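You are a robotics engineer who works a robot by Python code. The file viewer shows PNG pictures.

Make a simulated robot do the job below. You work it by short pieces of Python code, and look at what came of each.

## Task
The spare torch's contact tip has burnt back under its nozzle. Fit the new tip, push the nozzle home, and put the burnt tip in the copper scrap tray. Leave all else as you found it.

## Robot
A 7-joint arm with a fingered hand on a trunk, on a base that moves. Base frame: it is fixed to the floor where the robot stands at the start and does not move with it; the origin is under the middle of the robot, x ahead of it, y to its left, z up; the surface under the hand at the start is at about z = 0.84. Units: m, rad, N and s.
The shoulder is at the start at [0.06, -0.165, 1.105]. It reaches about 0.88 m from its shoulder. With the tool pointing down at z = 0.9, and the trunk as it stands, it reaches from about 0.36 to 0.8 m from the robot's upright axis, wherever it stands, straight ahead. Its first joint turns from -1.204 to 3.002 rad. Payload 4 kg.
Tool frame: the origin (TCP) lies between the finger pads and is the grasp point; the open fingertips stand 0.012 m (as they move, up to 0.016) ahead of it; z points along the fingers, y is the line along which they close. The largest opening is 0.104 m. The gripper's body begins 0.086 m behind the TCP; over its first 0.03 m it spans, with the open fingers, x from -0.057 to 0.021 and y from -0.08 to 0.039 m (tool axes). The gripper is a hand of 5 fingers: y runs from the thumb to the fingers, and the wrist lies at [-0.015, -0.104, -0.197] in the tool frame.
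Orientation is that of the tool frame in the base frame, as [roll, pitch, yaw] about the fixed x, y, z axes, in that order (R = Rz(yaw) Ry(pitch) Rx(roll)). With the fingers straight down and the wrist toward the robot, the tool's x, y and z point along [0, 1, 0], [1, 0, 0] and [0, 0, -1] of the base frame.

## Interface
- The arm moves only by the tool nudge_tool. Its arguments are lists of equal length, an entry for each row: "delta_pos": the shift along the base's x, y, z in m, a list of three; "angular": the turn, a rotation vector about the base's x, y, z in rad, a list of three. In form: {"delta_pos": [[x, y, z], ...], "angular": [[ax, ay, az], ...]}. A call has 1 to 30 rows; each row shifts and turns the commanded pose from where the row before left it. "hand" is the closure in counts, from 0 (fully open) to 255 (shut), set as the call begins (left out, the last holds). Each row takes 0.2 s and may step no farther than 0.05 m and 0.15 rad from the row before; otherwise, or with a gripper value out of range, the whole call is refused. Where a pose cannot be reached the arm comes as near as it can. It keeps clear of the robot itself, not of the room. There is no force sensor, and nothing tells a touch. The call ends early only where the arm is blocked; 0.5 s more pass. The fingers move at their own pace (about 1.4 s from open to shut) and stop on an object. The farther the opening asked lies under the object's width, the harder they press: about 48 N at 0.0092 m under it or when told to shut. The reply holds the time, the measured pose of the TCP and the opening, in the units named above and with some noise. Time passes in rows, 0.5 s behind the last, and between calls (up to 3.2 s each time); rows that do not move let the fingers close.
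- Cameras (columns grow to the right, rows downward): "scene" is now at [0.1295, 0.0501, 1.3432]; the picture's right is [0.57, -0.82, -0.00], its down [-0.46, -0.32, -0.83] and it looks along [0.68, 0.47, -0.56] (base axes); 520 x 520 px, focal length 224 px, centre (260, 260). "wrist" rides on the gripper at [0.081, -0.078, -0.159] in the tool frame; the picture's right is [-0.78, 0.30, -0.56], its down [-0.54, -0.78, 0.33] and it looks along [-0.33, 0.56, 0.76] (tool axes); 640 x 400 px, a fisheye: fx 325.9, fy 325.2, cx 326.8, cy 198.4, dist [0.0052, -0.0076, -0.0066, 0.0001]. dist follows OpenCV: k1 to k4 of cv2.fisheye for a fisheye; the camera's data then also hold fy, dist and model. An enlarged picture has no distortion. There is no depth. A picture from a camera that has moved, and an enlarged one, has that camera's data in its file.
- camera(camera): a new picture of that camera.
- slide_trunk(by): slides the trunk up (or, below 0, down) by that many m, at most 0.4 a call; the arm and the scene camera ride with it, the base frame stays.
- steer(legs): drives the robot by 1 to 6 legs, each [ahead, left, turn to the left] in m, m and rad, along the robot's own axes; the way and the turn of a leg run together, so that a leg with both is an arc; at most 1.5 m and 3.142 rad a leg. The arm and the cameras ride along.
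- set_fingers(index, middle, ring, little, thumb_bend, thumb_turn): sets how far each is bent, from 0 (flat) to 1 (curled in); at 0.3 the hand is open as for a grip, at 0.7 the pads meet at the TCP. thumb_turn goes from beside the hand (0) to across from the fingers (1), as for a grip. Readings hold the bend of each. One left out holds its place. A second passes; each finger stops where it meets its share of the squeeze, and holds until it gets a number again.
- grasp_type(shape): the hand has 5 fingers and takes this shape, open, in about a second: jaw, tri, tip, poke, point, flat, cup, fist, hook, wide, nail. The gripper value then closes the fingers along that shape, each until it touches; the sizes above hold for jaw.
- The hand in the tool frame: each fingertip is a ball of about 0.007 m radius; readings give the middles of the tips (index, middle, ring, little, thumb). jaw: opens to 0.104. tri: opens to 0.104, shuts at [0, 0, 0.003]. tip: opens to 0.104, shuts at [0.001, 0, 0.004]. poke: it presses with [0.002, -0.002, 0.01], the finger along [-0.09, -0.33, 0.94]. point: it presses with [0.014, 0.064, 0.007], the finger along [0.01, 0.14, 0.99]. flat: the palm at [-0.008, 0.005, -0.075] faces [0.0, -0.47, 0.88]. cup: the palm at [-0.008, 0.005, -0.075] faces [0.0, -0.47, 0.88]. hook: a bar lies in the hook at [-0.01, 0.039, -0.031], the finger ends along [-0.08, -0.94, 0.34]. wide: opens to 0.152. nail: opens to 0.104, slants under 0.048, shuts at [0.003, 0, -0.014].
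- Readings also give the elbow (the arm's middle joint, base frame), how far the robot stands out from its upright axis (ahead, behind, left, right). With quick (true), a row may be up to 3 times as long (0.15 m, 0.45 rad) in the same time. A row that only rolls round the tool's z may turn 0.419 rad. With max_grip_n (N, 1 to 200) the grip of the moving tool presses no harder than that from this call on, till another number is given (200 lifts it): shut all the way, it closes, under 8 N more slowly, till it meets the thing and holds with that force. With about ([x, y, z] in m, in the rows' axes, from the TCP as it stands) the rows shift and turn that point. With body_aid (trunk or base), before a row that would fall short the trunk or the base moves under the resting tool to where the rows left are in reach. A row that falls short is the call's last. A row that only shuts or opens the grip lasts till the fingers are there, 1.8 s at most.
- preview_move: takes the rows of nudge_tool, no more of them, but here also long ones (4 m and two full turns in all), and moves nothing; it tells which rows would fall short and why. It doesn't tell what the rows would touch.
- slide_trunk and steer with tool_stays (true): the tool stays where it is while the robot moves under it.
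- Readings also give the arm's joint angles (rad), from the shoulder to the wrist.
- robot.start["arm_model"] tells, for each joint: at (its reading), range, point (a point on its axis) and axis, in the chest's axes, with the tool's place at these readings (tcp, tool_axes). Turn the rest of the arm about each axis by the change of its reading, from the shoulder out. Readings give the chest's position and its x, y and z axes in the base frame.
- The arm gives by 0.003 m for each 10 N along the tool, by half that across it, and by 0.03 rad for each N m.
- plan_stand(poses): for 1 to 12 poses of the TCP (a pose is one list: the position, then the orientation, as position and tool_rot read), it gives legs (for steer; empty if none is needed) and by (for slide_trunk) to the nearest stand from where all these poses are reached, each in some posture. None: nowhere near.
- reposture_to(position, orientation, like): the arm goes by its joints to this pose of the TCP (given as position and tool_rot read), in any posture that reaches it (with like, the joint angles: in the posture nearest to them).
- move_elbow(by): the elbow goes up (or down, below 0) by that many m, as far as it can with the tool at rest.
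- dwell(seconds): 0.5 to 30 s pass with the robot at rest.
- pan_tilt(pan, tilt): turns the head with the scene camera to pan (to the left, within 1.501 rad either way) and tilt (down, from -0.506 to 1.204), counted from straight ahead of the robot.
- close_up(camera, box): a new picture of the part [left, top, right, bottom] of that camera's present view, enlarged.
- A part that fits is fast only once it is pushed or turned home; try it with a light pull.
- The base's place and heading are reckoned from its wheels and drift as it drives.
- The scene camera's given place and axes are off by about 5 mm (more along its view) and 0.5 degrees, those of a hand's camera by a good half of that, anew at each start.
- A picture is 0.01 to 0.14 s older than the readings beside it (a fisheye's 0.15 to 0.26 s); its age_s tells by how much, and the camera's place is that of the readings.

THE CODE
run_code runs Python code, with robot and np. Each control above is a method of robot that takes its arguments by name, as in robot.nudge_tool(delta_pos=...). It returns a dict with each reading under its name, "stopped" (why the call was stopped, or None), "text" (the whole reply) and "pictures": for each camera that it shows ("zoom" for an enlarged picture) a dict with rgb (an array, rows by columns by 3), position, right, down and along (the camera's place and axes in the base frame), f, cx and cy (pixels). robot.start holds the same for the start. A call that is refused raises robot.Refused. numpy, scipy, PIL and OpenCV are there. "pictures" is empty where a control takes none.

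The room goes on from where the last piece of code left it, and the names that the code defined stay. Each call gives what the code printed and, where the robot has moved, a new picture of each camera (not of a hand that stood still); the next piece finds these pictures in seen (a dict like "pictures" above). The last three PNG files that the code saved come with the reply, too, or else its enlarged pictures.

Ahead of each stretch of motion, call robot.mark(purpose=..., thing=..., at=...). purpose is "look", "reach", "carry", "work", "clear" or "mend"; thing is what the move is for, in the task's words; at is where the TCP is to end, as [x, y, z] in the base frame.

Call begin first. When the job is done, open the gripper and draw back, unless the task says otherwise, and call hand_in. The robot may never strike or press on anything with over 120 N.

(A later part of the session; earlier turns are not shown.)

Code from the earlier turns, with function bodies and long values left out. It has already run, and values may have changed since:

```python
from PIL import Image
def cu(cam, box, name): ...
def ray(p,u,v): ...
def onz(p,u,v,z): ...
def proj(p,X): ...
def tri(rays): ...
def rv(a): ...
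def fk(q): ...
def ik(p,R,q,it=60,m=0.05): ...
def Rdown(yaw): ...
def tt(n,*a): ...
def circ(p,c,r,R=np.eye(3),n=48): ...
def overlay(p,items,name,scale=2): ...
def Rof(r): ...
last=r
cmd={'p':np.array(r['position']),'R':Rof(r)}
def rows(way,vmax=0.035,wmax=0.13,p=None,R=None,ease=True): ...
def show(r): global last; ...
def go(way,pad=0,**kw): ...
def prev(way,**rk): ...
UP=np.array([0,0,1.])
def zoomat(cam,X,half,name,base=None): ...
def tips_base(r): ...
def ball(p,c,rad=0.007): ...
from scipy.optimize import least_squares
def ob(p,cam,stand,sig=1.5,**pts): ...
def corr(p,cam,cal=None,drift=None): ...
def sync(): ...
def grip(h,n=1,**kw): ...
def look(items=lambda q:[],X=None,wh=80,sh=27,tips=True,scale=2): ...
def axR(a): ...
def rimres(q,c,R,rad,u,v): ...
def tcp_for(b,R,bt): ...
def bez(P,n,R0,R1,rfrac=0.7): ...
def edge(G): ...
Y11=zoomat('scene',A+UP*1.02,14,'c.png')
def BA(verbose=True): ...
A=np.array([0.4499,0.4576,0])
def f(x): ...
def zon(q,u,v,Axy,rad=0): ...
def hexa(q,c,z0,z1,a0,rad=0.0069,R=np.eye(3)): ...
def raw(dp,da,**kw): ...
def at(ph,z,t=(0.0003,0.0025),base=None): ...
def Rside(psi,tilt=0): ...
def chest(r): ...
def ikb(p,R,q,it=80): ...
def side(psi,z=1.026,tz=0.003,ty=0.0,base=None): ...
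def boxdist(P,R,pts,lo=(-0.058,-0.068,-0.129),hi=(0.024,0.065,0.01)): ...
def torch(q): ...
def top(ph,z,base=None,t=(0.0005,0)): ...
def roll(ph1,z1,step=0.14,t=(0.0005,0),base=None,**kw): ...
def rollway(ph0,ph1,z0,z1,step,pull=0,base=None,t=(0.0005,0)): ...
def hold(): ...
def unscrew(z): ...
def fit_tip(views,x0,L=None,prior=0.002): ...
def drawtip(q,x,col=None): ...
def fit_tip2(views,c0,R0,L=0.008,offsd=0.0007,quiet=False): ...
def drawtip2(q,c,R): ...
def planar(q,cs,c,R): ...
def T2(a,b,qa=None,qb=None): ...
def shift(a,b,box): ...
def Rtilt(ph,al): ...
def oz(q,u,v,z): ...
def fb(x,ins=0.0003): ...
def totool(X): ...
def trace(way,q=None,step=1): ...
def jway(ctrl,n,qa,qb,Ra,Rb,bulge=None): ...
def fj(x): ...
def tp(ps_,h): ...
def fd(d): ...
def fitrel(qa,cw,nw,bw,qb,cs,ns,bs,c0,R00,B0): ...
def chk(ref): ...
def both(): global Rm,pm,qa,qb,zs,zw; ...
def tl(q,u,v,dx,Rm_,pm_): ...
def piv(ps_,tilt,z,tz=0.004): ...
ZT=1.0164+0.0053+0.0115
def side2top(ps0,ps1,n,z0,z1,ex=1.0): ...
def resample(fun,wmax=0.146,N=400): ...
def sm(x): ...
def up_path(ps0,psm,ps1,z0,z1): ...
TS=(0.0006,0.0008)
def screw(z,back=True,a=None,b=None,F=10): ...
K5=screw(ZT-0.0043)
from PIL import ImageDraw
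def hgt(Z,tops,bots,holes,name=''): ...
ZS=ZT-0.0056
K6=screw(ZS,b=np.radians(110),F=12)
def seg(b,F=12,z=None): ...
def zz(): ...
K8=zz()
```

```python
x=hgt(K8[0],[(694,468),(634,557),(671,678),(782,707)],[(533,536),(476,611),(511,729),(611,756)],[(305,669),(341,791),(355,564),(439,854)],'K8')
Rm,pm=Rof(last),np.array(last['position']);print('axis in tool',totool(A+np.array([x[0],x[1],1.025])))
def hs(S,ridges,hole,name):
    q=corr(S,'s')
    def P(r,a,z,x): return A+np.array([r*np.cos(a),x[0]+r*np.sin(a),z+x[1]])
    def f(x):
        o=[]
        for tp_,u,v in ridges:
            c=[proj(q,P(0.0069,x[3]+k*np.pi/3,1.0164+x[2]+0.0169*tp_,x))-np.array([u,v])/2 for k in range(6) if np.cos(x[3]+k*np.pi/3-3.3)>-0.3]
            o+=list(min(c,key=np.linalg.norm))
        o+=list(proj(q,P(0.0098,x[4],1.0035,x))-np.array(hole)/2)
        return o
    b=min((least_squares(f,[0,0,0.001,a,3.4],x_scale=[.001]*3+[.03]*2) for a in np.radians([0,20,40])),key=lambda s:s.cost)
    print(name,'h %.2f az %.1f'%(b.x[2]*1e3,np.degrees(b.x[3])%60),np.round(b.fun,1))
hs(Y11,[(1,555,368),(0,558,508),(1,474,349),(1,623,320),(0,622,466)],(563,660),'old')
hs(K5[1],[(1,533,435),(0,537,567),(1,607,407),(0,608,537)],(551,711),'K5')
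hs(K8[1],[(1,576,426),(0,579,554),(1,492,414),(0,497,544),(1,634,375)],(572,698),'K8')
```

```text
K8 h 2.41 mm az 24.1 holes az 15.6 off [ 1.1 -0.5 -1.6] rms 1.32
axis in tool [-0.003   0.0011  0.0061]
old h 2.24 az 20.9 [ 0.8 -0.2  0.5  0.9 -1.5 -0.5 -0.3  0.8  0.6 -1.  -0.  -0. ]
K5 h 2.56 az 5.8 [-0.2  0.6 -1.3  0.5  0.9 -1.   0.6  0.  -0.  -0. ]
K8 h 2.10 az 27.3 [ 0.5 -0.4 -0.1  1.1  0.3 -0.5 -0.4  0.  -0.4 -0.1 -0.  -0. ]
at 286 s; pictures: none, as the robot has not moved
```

```python
CR=np.array(last['chest axes']).T;Cp=np.array(last['chest position'])
z0=cmd['p'][2]-0.004
def fun(t):
    return piv(np.radians(130+(116-130)*t),np.pi/2*(1-t),z0+(1.0245-z0)*t,tz=0.004-0.0008*t)
w=resample(fun);print(len(w));trace(w,step=3)
dp,da,_,_=rows(w+[side(np.radians(a),1.0245)+(0.1,) for a in (95,70,45)],wmax=0.5);t=robot.preview_move(delta_pos=dp,angular=da)['text'];print(t[:200]);assert t.startswith('every')
robot.mark(purpose='reach',thing='new tip',at=[float(x) for x in w[-1][0]])
r=go(w,wmax=0.149,pad=2);print(r['fingertips'],r['chest position'])
pw,ps=look(lambda q: hexa(q,A,1.0174,1.0343,np.radians(25)),X=A+UP*1.027,wh=45,sh=16,tips=True)
```

```text
11
0 [ 1.5   1.01 -1.64  2.14  1.03 -0.97  1.  ] True elbow [0.34 0.04 1.25]
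3 [ 1.37  1.15 -1.59  2.04  1.39 -0.59  0.84] True elbow [0.31 0.   1.23]
6 [ 1.06  1.2  -1.41  1.92  2.17 -0.36  0.21] True elbow [ 0.29 -0.01  1.2 ]
9 [ 0.36  1.02 -0.71  1.79  2.59 -0.51 -0.17] True elbow [ 0.24 -0.    1.09]
10 [ 0.21  0.89 -0.52  1.74  2.59 -0.59 -0.17] True elbow [0.21 0.01 1.05]
every row is in reach
fingertips at the last pose, as now bent (base frame): [[0.466, 0.443, 1.029], [0.41, 0.425, 1.021], [0.403, 0.423, 1.004], [0.398, 0.419, 0.993], [0.432, 0.476, 1.028]]
t 288.4 stop None pos [0.4497 0.4551 1.029 ] err [-0.0012  0.0006  0.0045] yaw 0.461 rerr [-0.0043 -0.0039  0.0068] w 0.0344
  q [0.258, 0.948, -0.613, 1.766, 2.695, -0.548, -0.248] elbow [0.219, 0.0053, 1.0682] bend [0.57, 0.93, 0.95, 0.96, 0.56, 1.0]
[[-0.0003, 0.0231, 0.0036], [-0.008, -0.0048, -0.048], [-0.0241, -0.0067, -0.0546], [-0.036, -0.0078, -0.0621], [-0.0002, -0.0238, 0.0021]] [-0.0421, 0.3712, 1.2664]
at 288 s; pictures: scene, wrist, a.png, b.png
```

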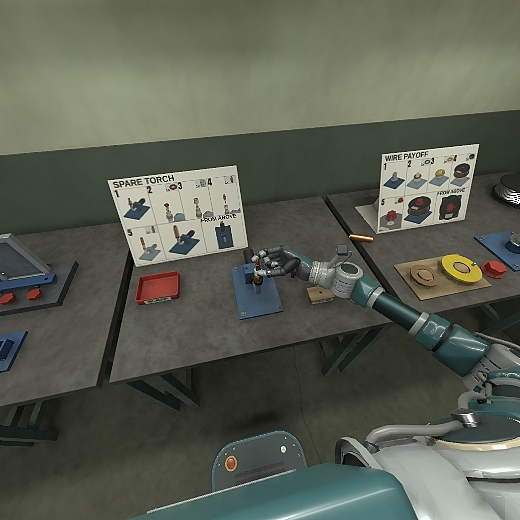

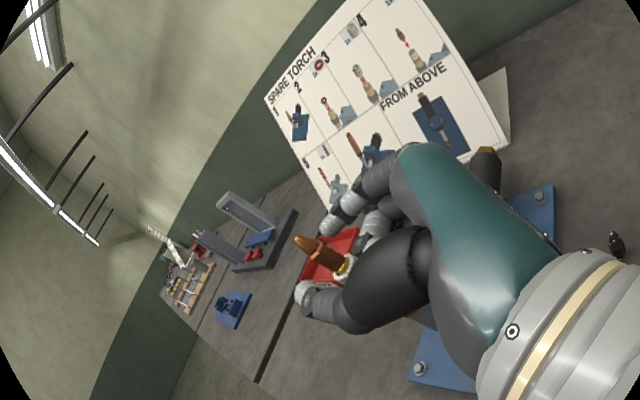

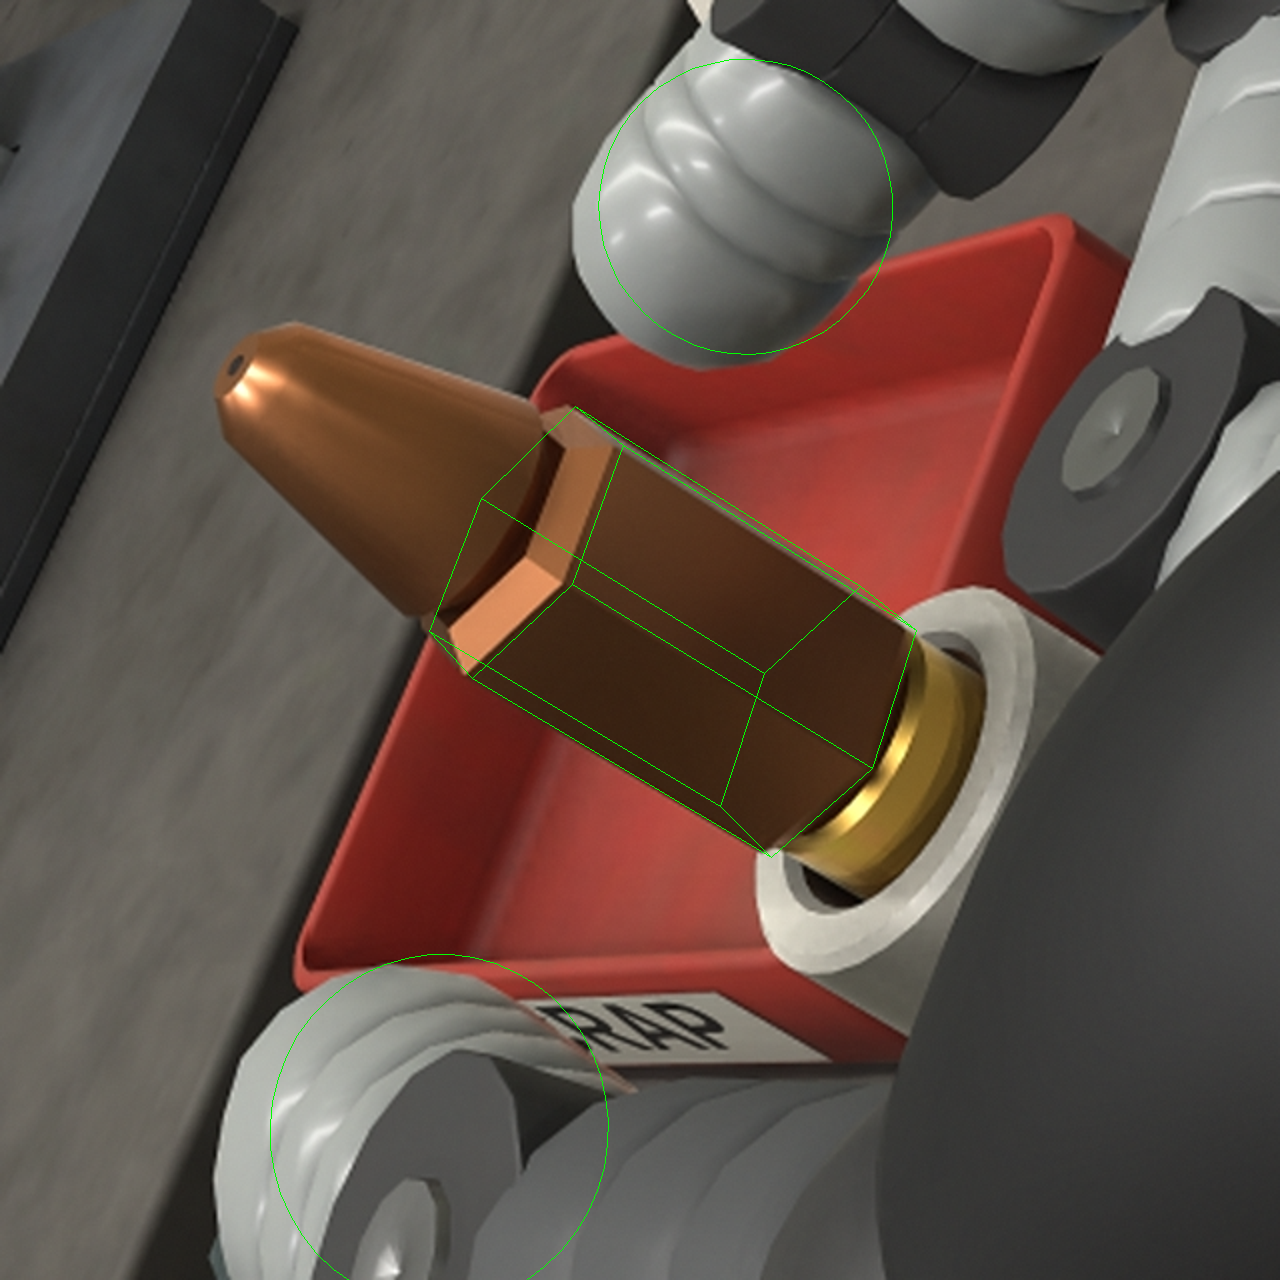

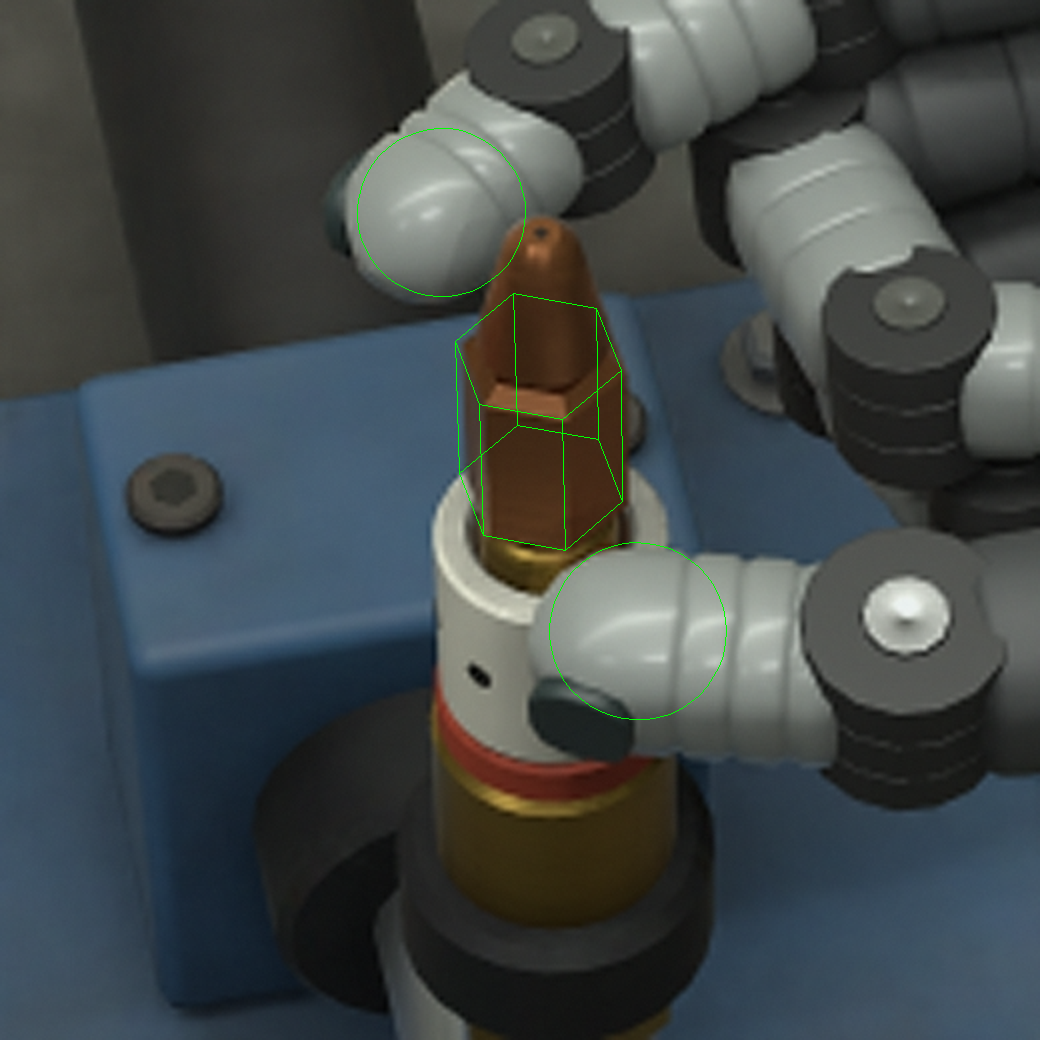

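```python
names=['Z18','Z19','Z20','Z21','Z22','Z23','Z24','Z25','Z26','Z27','Z28','Z29','Z30','Z31','Z32','Z33']
sheet=Image.new('RGB',(1280,1280))
for i,n in enumerate(names):
    im=Image.fromarray(globals()[n]['rgb']).resize((320,320));ImageDraw.Draw(im).text((5,5),n,fill=(255,255,0));sheet.paste(im,((i%4)*320,(i//4)*320))
sheet.save('a.png')
SIDE0=zoomat('wrist',A+UP*1.018,27,'b.png');Image.fromarray(SIDE0['rgb']).resize((1280,1280),Image.BICUBIC).save('b.png')
```

```text
at 288 s; pictures: a.png, b.png
```

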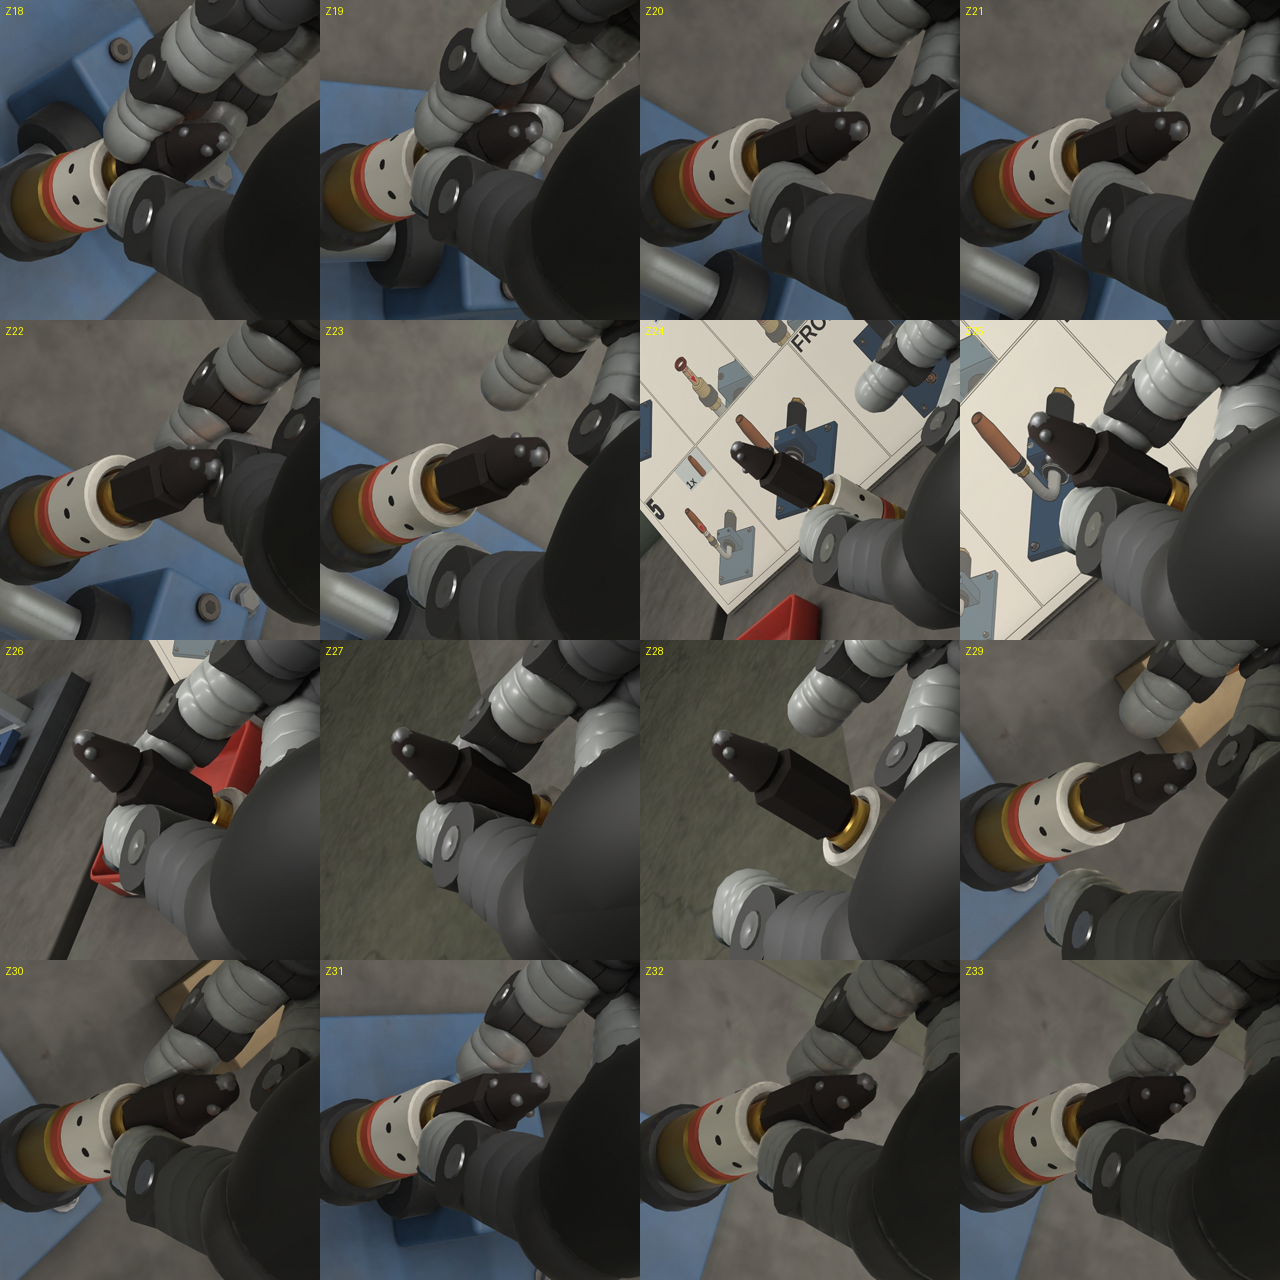

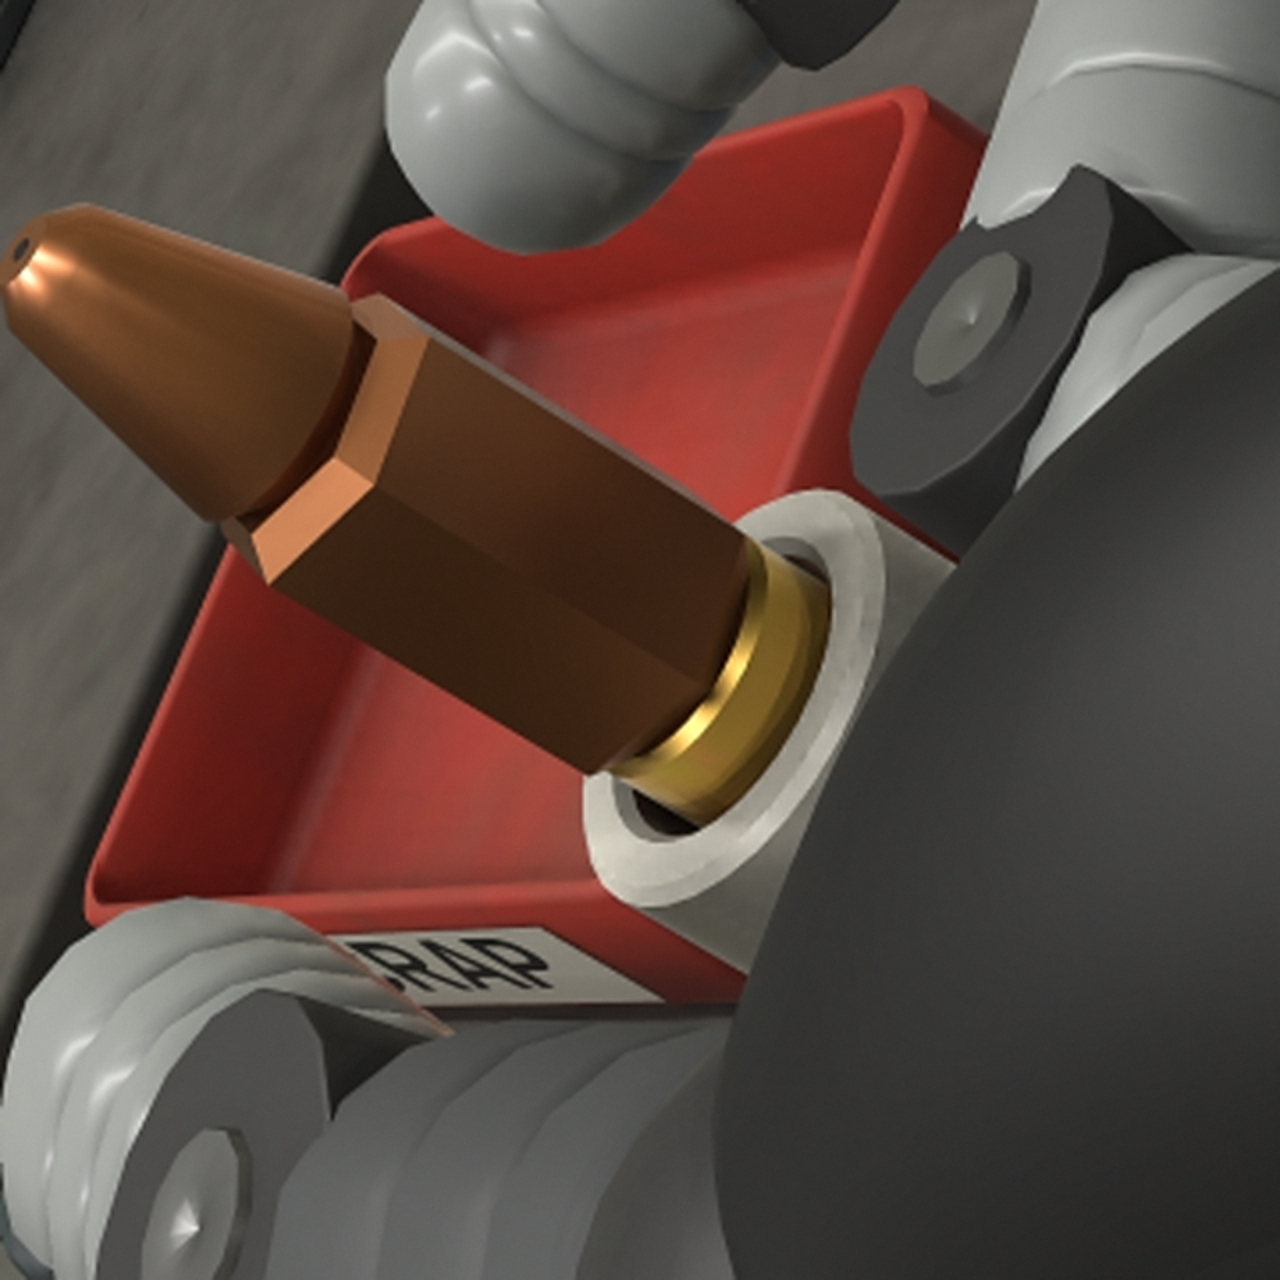

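```python
Rm,pm=Rof(last),np.array(last['position']);print('axis in tool',totool(A+UP*1.026))
ZF=1.0218
robot.mark(purpose='work',thing='new tip',at=[float(x) for x in side(np.radians(90),ZF)[0]])
r=go([side(np.radians(116),ZF,0.004,0.0)],hand=200)
r=grip(255,n=3,max_grip_n=32)
def sz():
    Z=zoomat('wrist',A+UP*1.027,45,'a.png');Image.fromarray(Z['rgb']).resize((1280,1280),Image.BICUBIC).save('a.png')
    S=zoomat('scene',A+UP*1.027,16,'b.png');Image.fromarray(S['rgb']).resize((1040,1040),Image.BICUBIC).save('b.png');return Z,S
F0=sz()
```

```text
axis in tool [-0.003   0.0013  0.0022]
t 289.1 stop None pos [0.4516 0.4538 1.0255] err [-0.0001 -0.0002  0.0037] yaw 0.463 rerr [-0.0025 -0.0029  0.0088] w 0.0255
  q [0.241, 0.927, -0.579, 1.756, 2.649, -0.565, -0.216] elbow [0.2143, 0.0092, 1.0636] bend [0.6, 0.93, 0.95, 0.96, 0.59, 1.0]
t 291.0 stop None pos [0.4502 0.4551 1.0254] err [-0.0015  0.0011  0.0036] yaw 0.463 rerr [-0.0052 -0.0025  0.009 ] w 0.007
  q [0.239, 0.925, -0.581, 1.756, 2.649, -0.564, -0.218] elbow [0.2182, 0.011, 1.0613] bend [0.67, 0.96, 0.98, 0.99, 0.68, 1.0]
  tips [[0.0008, 0.0112, 0.0041], [-0.0081, -0.0025, -0.0523], [-0.0248, -0.007, -0.0599], [-0.0364, -0.0082, -0.0657], [-0.0005, -0.009, 0.0032]]
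at 291 s; pictures: scene, wrist, a.png, b.png
```

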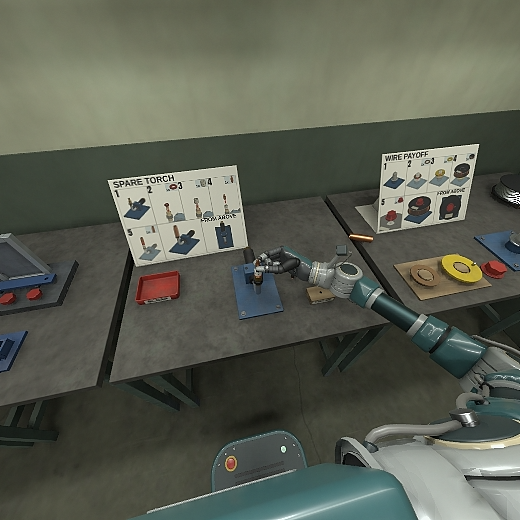

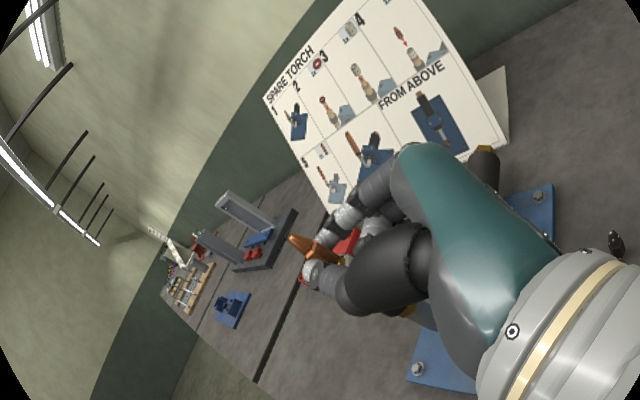

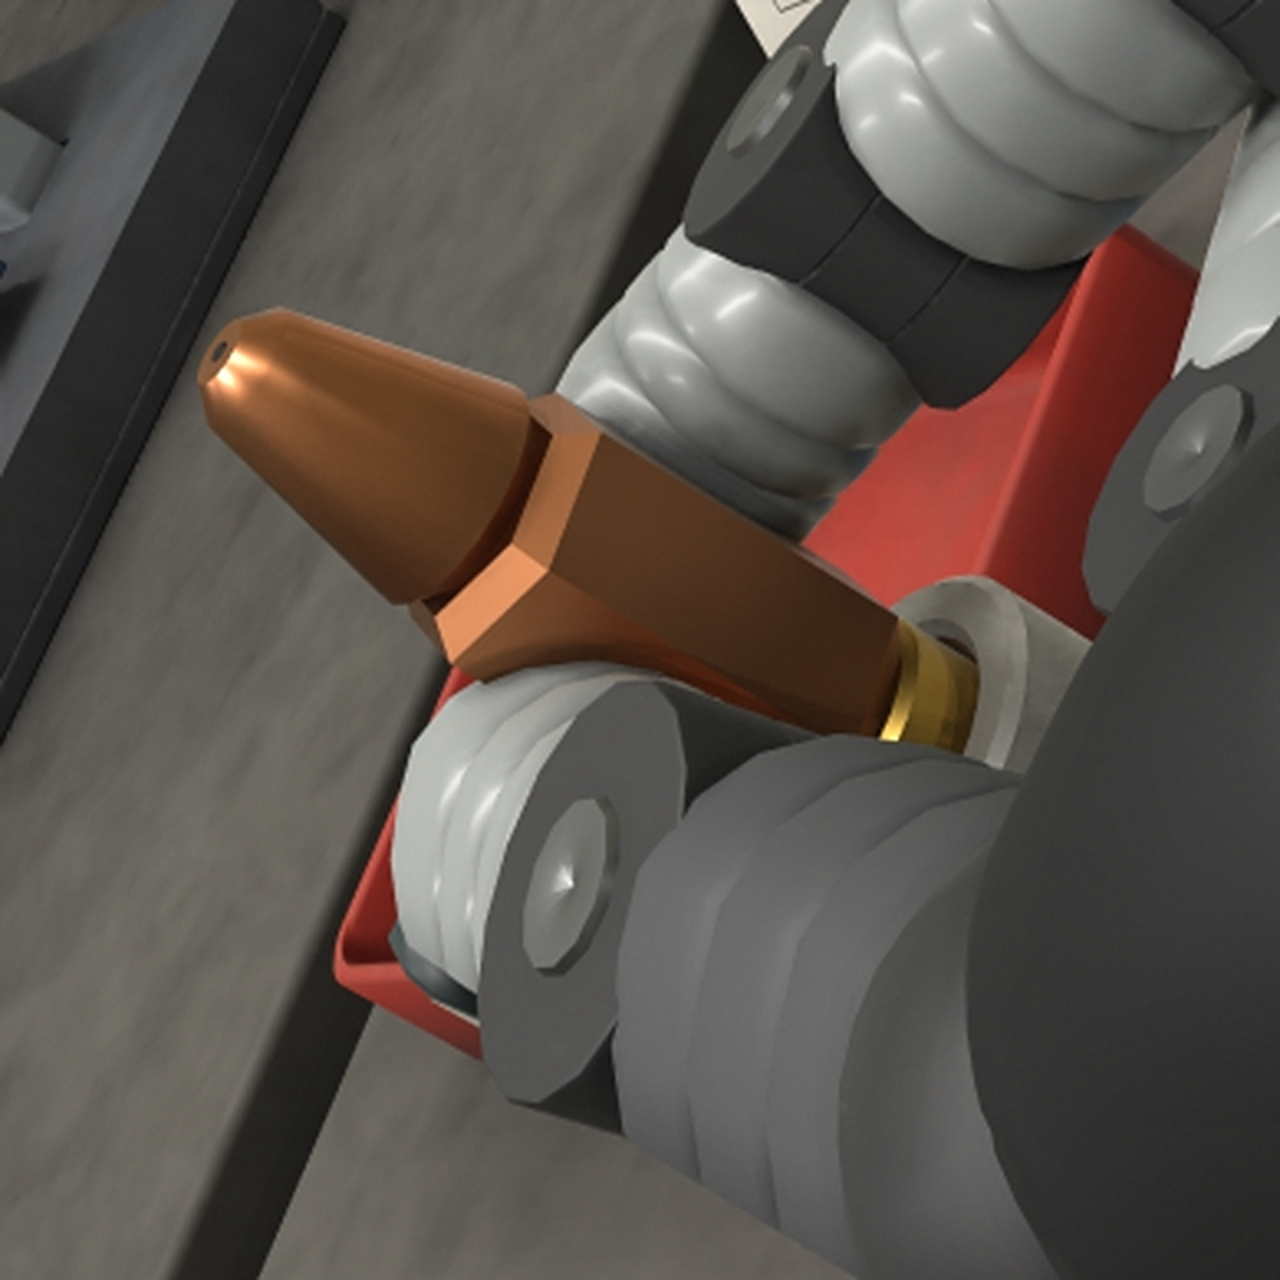

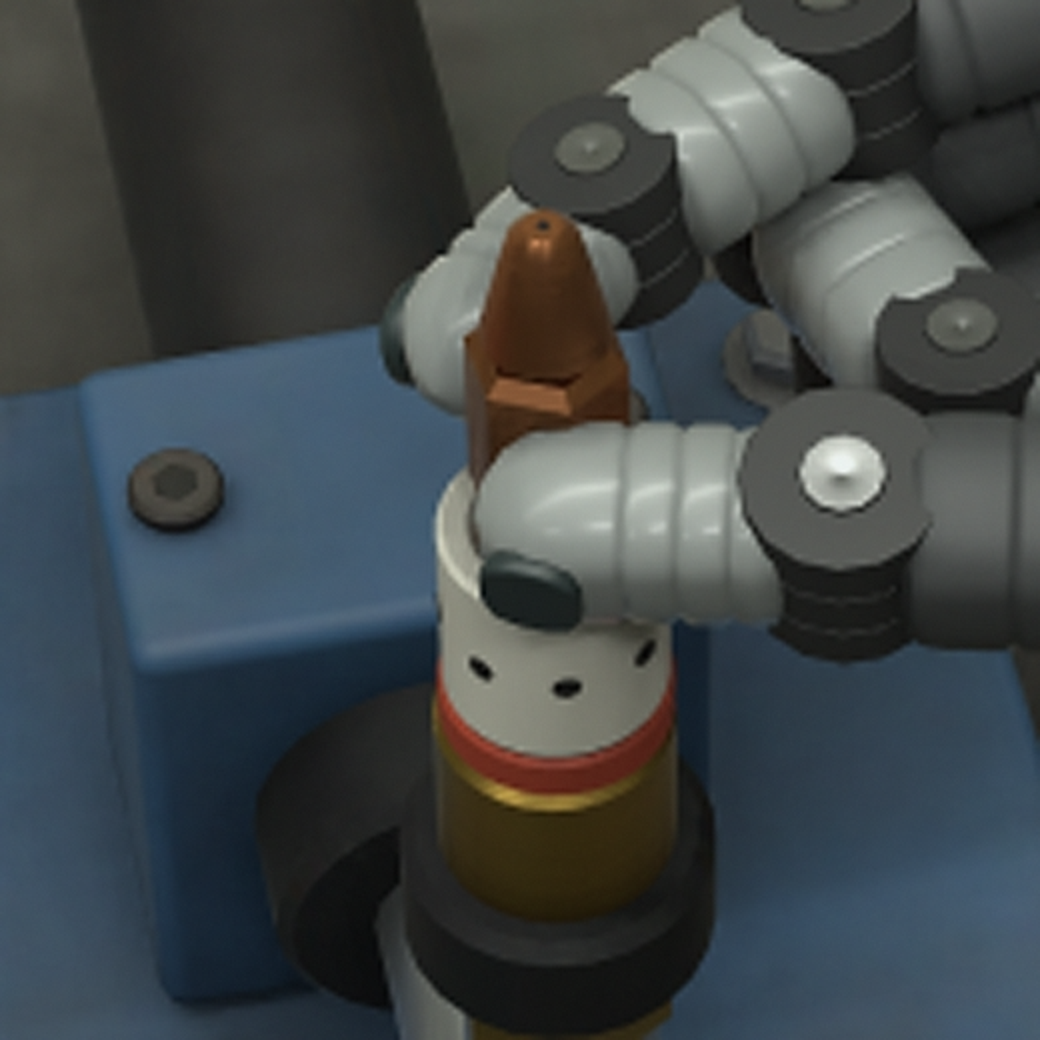

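```python
r=go([side(np.radians(a),ZF,0.004,0.0) for a in (109,102,95,88)],pad=1,wmax=0.149);print(r['fingertips'])
F1=sz()
```

```text
t 292.3 stop None pos [0.4473 0.456  1.0246] err [-0.0025  0.0024  0.0028] yaw -0.027 rerr [-0.0025 -0.0012  0.0075] w 0.0072
  q [-0.105, 0.808, -0.384, 2.073, 2.463, 0.054, -0.218] elbow [0.1393, 0.0114, 1.0238] bend [0.65, 1.0, 1.0, 1.0, 0.68, 1.0]
[[0.0013, 0.012, 0.0041], [-0.0082, -0.0016, -0.0594], [-0.0249, -0.0043, -0.0661], [-0.0374, -0.0072, -0.0708], [0.0003, -0.0075, 0.0023]]
at 292 s; pictures: scene, wrist, a.png, b.png
```

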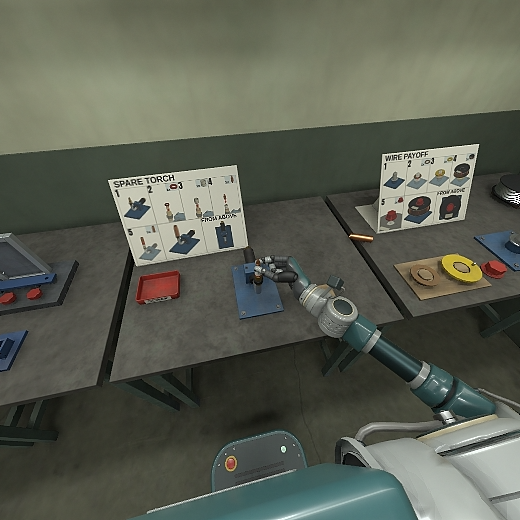

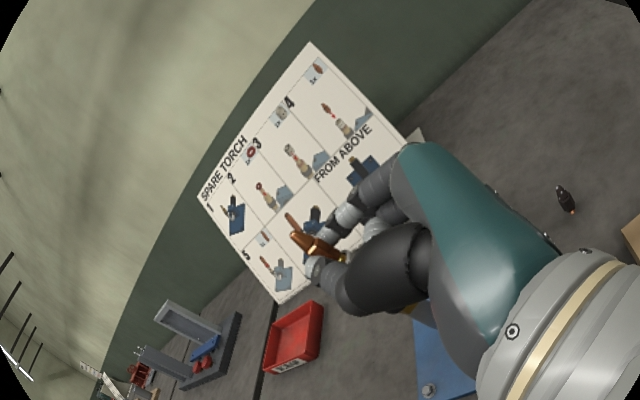

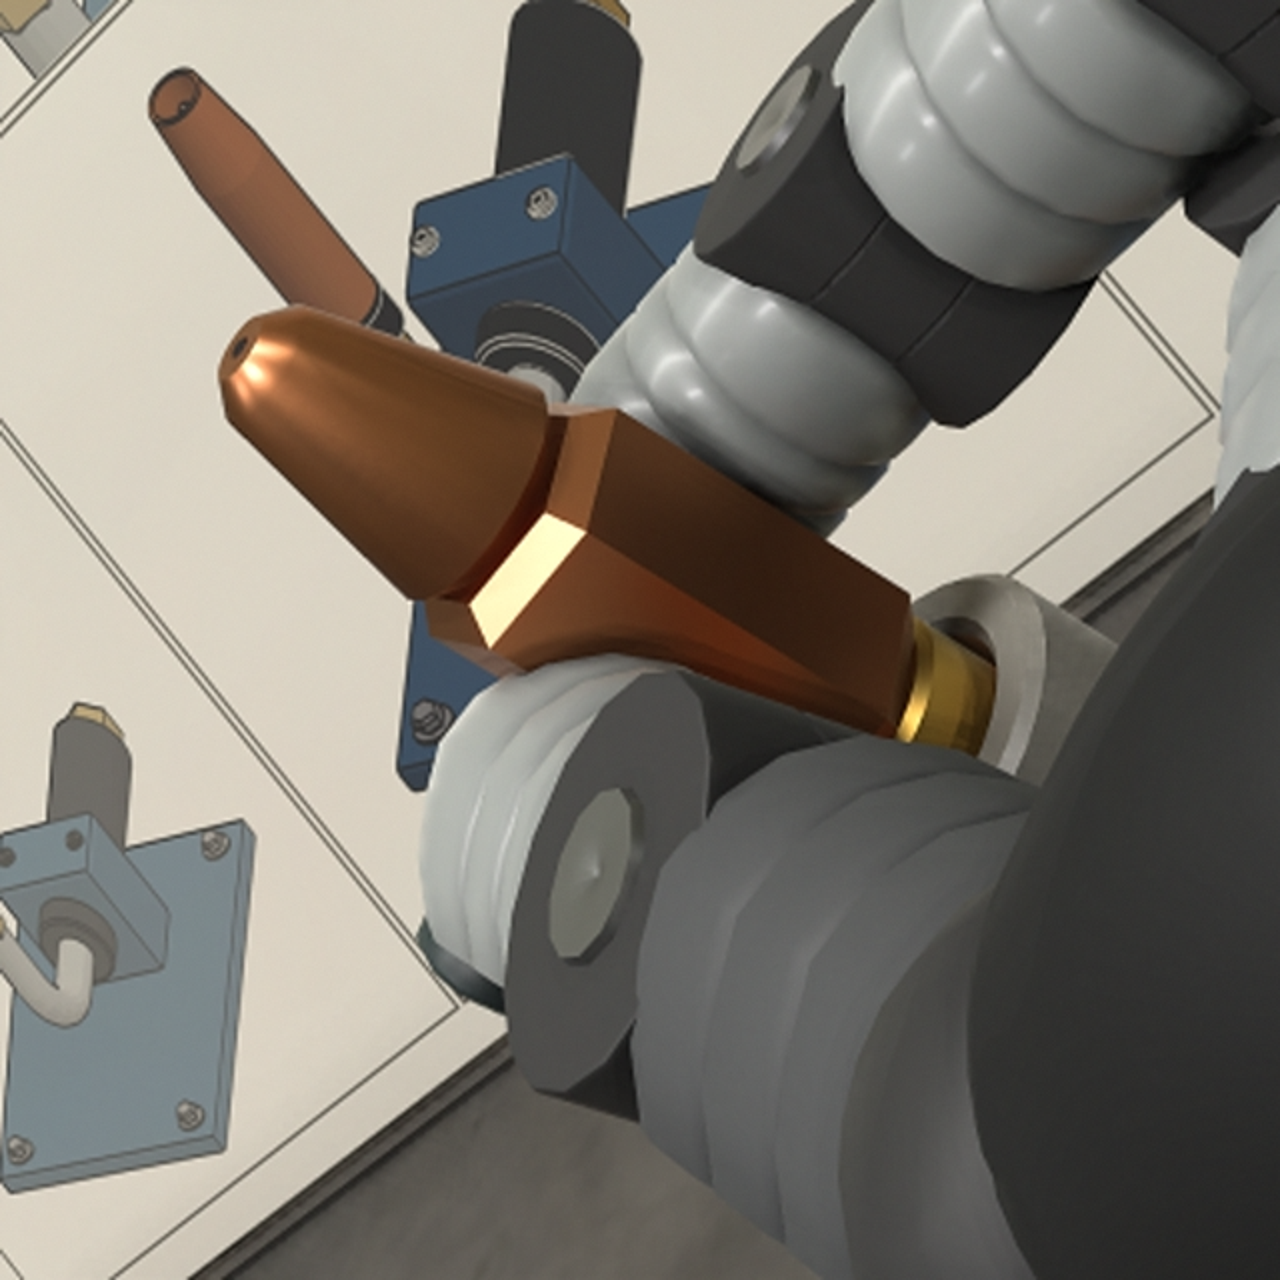

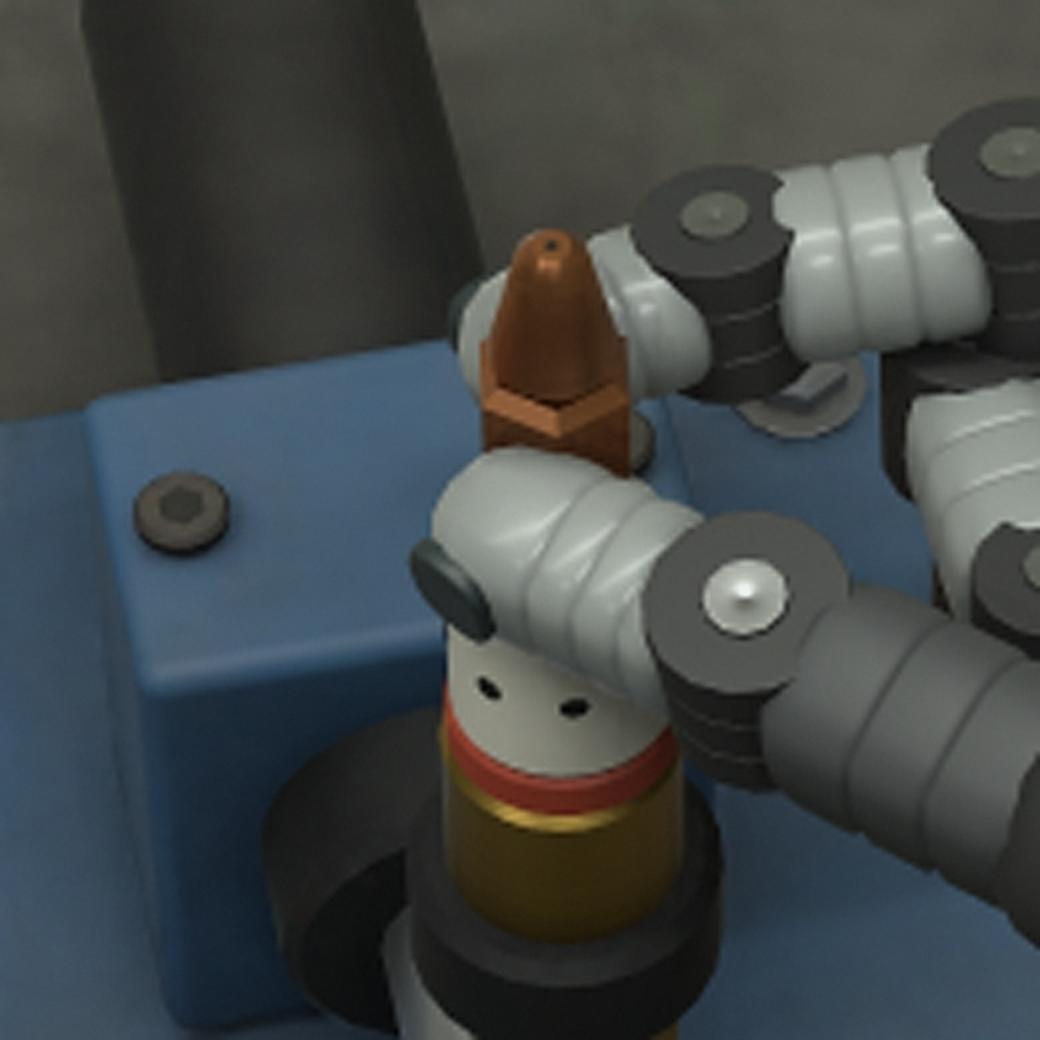

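```python
def az_s(S,ridges):
    q=corr(S,'s')
    def f(x):
        o=[]
        for u,v in ridges:
            c=[proj(q,A+np.array([0.0069*np.cos(x[2]+k*np.pi/3),x[0]+0.0069*np.sin(x[2]+k*np.pi/3),1.0345+x[1]]))-np.array([u,v])/2 for k in range(6) if np.cos(x[2]+k*np.pi/3-3.3)>-0.3]
            o+=list(min(c,key=np.linalg.norm))
        return o
    b=min((least_squares(f,[0,0,a],x_scale=[.001,.001,.03]) for a in np.radians([0,20,40])),key=lambda s:s.cost)
    print('az %.1f'%(np.degrees(b.x[2])%60),np.round(b.fun,1))
az_s(F0[1],[(485,401),(569,416),(628,366)]);az_s(F1[1],[(483,407),(555,436),(628,403)])
r=go([side(np.radians(a),ZF,0.004,0.0) for a in (81.5,75,68)],pad=1,wmax=0.149);print(r['fingertips'])
F2=sz()
```

```text
az 25.3 [ 0.2  0.   0.1 -0.3 -0.3  0.3]
az 9.5 [-1.1 -0.5  0.5  0.7  0.6 -0.2]
t 293.3 stop None pos [0.448  0.4602 1.0248] err [-0.0004  0.0063  0.003 ] yaw -0.378 rerr [-0.0041  0.0025  0.0058] w 0.0082
  q [-0.171, 0.637, -0.45, 2.194, 2.293, 0.499, -0.281] elbow [0.1066, 0.0446, 0.9858] bend [0.68, 1.0, 1.0, 1.0, 0.68, 1.0]
[[0.0005, 0.0107, 0.0031], [-0.0082, -0.0016, -0.0594], [-0.0249, -0.0043, -0.0661], [-0.0374, -0.0072, -0.0708], [0.0003, -0.0075, 0.0023]]
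at 293 s; pictures: scene, wrist, a.png, b.png
```

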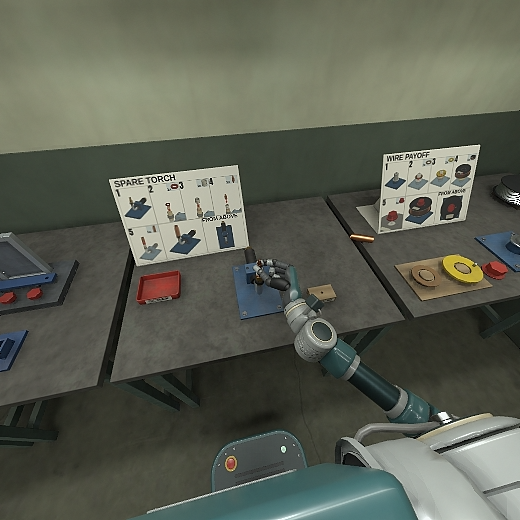

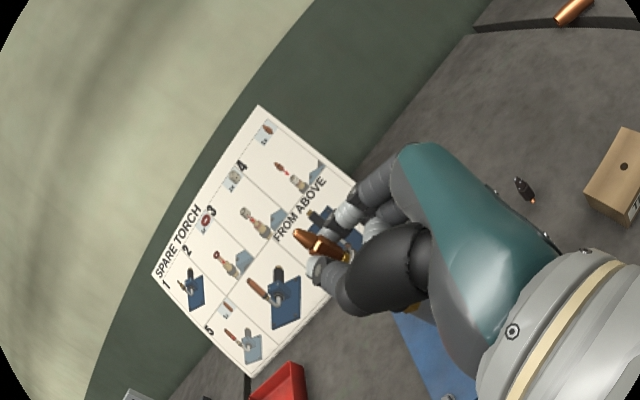

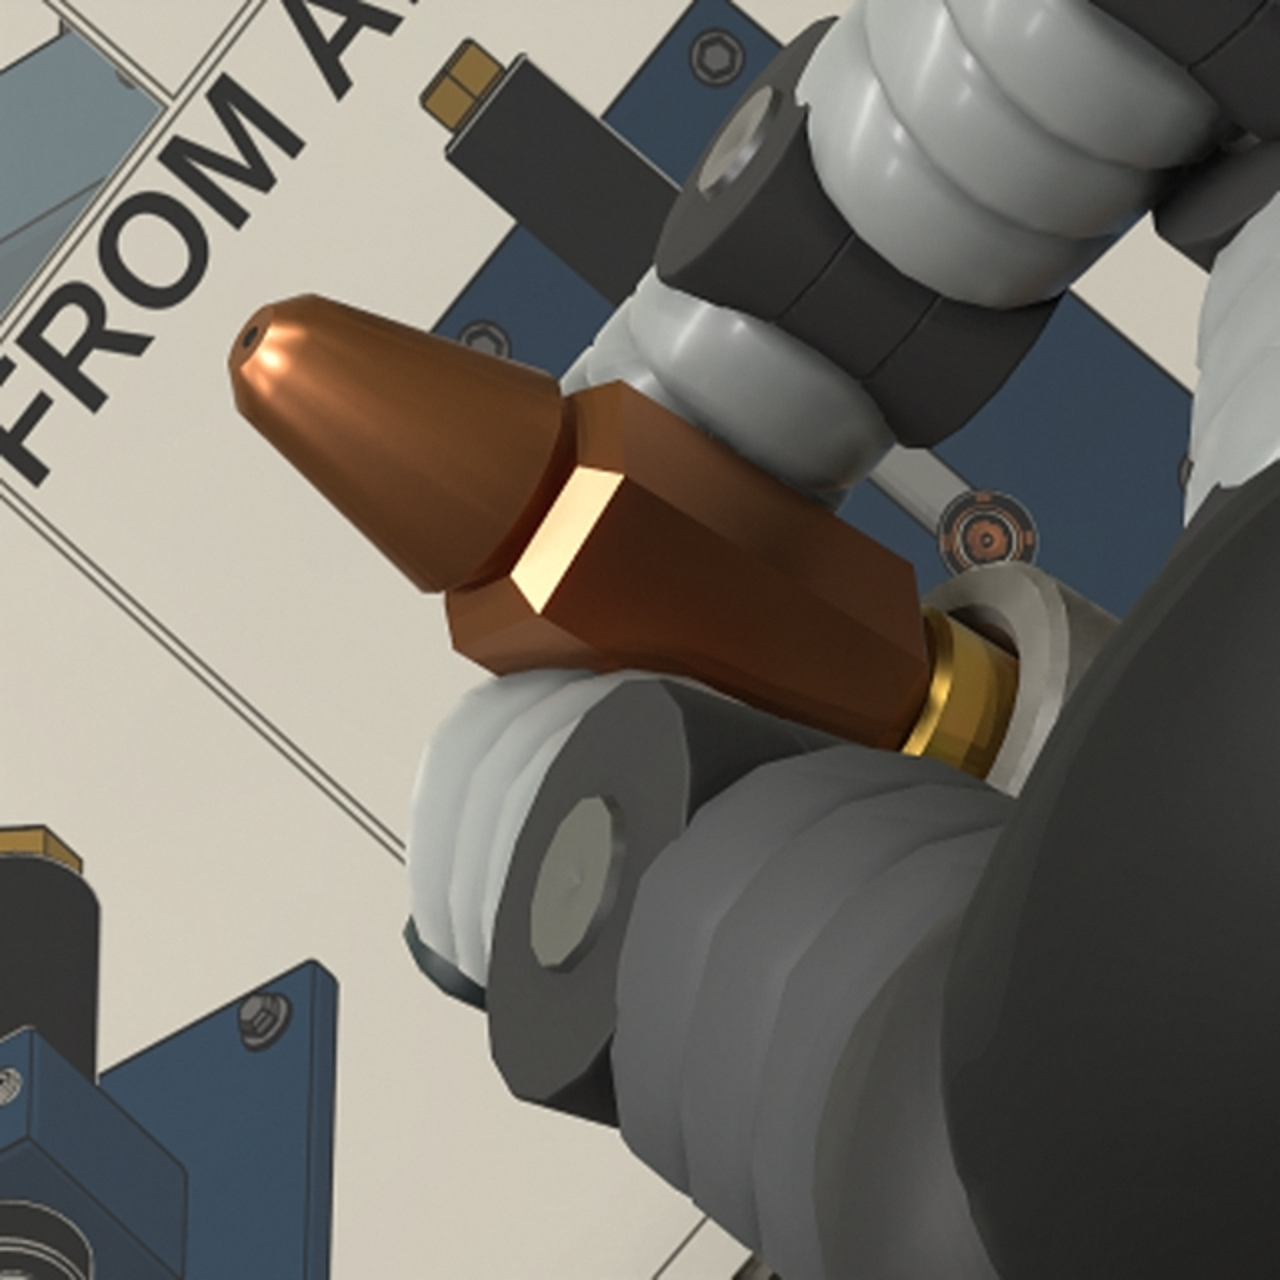

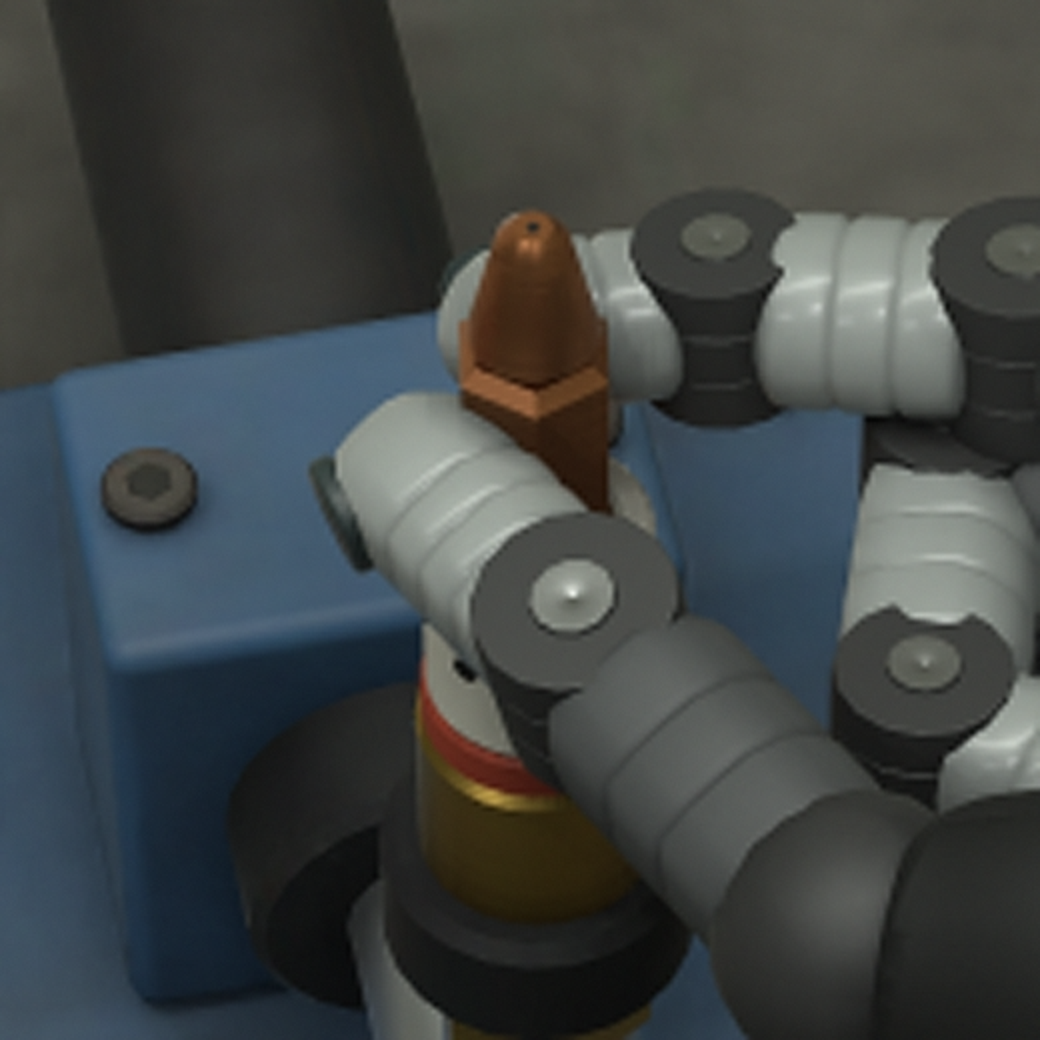

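```python
az_s(F2[1],[(462,389),(537,420),(608,386)])
r=go([side(np.radians(68),ZF,0.0065,0.0)]+[side(np.radians(a),ZF,0.007,0.0) for a in (62,55)],pad=1,wmax=0.149,max_grip_n=38);print(r['fingertips'])
F3=sz()
```

```text
az 9.7 [-0.6  0.  -0.3  0.2  0.8 -0.2]
t 294.4 stop None pos [0.4471 0.4627 1.0257] err [0.0012 0.0108 0.0039] yaw -0.594 rerr [-0.0057  0.008   0.0167] w 0.0083
  q [-0.201, 0.456, -0.489, 2.218, 2.152, 0.709, -0.361] elbow [0.0721, 0.0908, 0.9576] bend [0.65, 1.0, 1.0, 1.0, 0.69, 1.0]
[[0.0009, 0.013, 0.0037], [-0.0082, -0.0016, -0.0594], [-0.0249, -0.0043, -0.0661], [-0.0374, -0.0072, -0.0708], [0.0001, -0.004, -0.0002]]
at 294 s; pictures: scene, wrist, a.png, b.png
```

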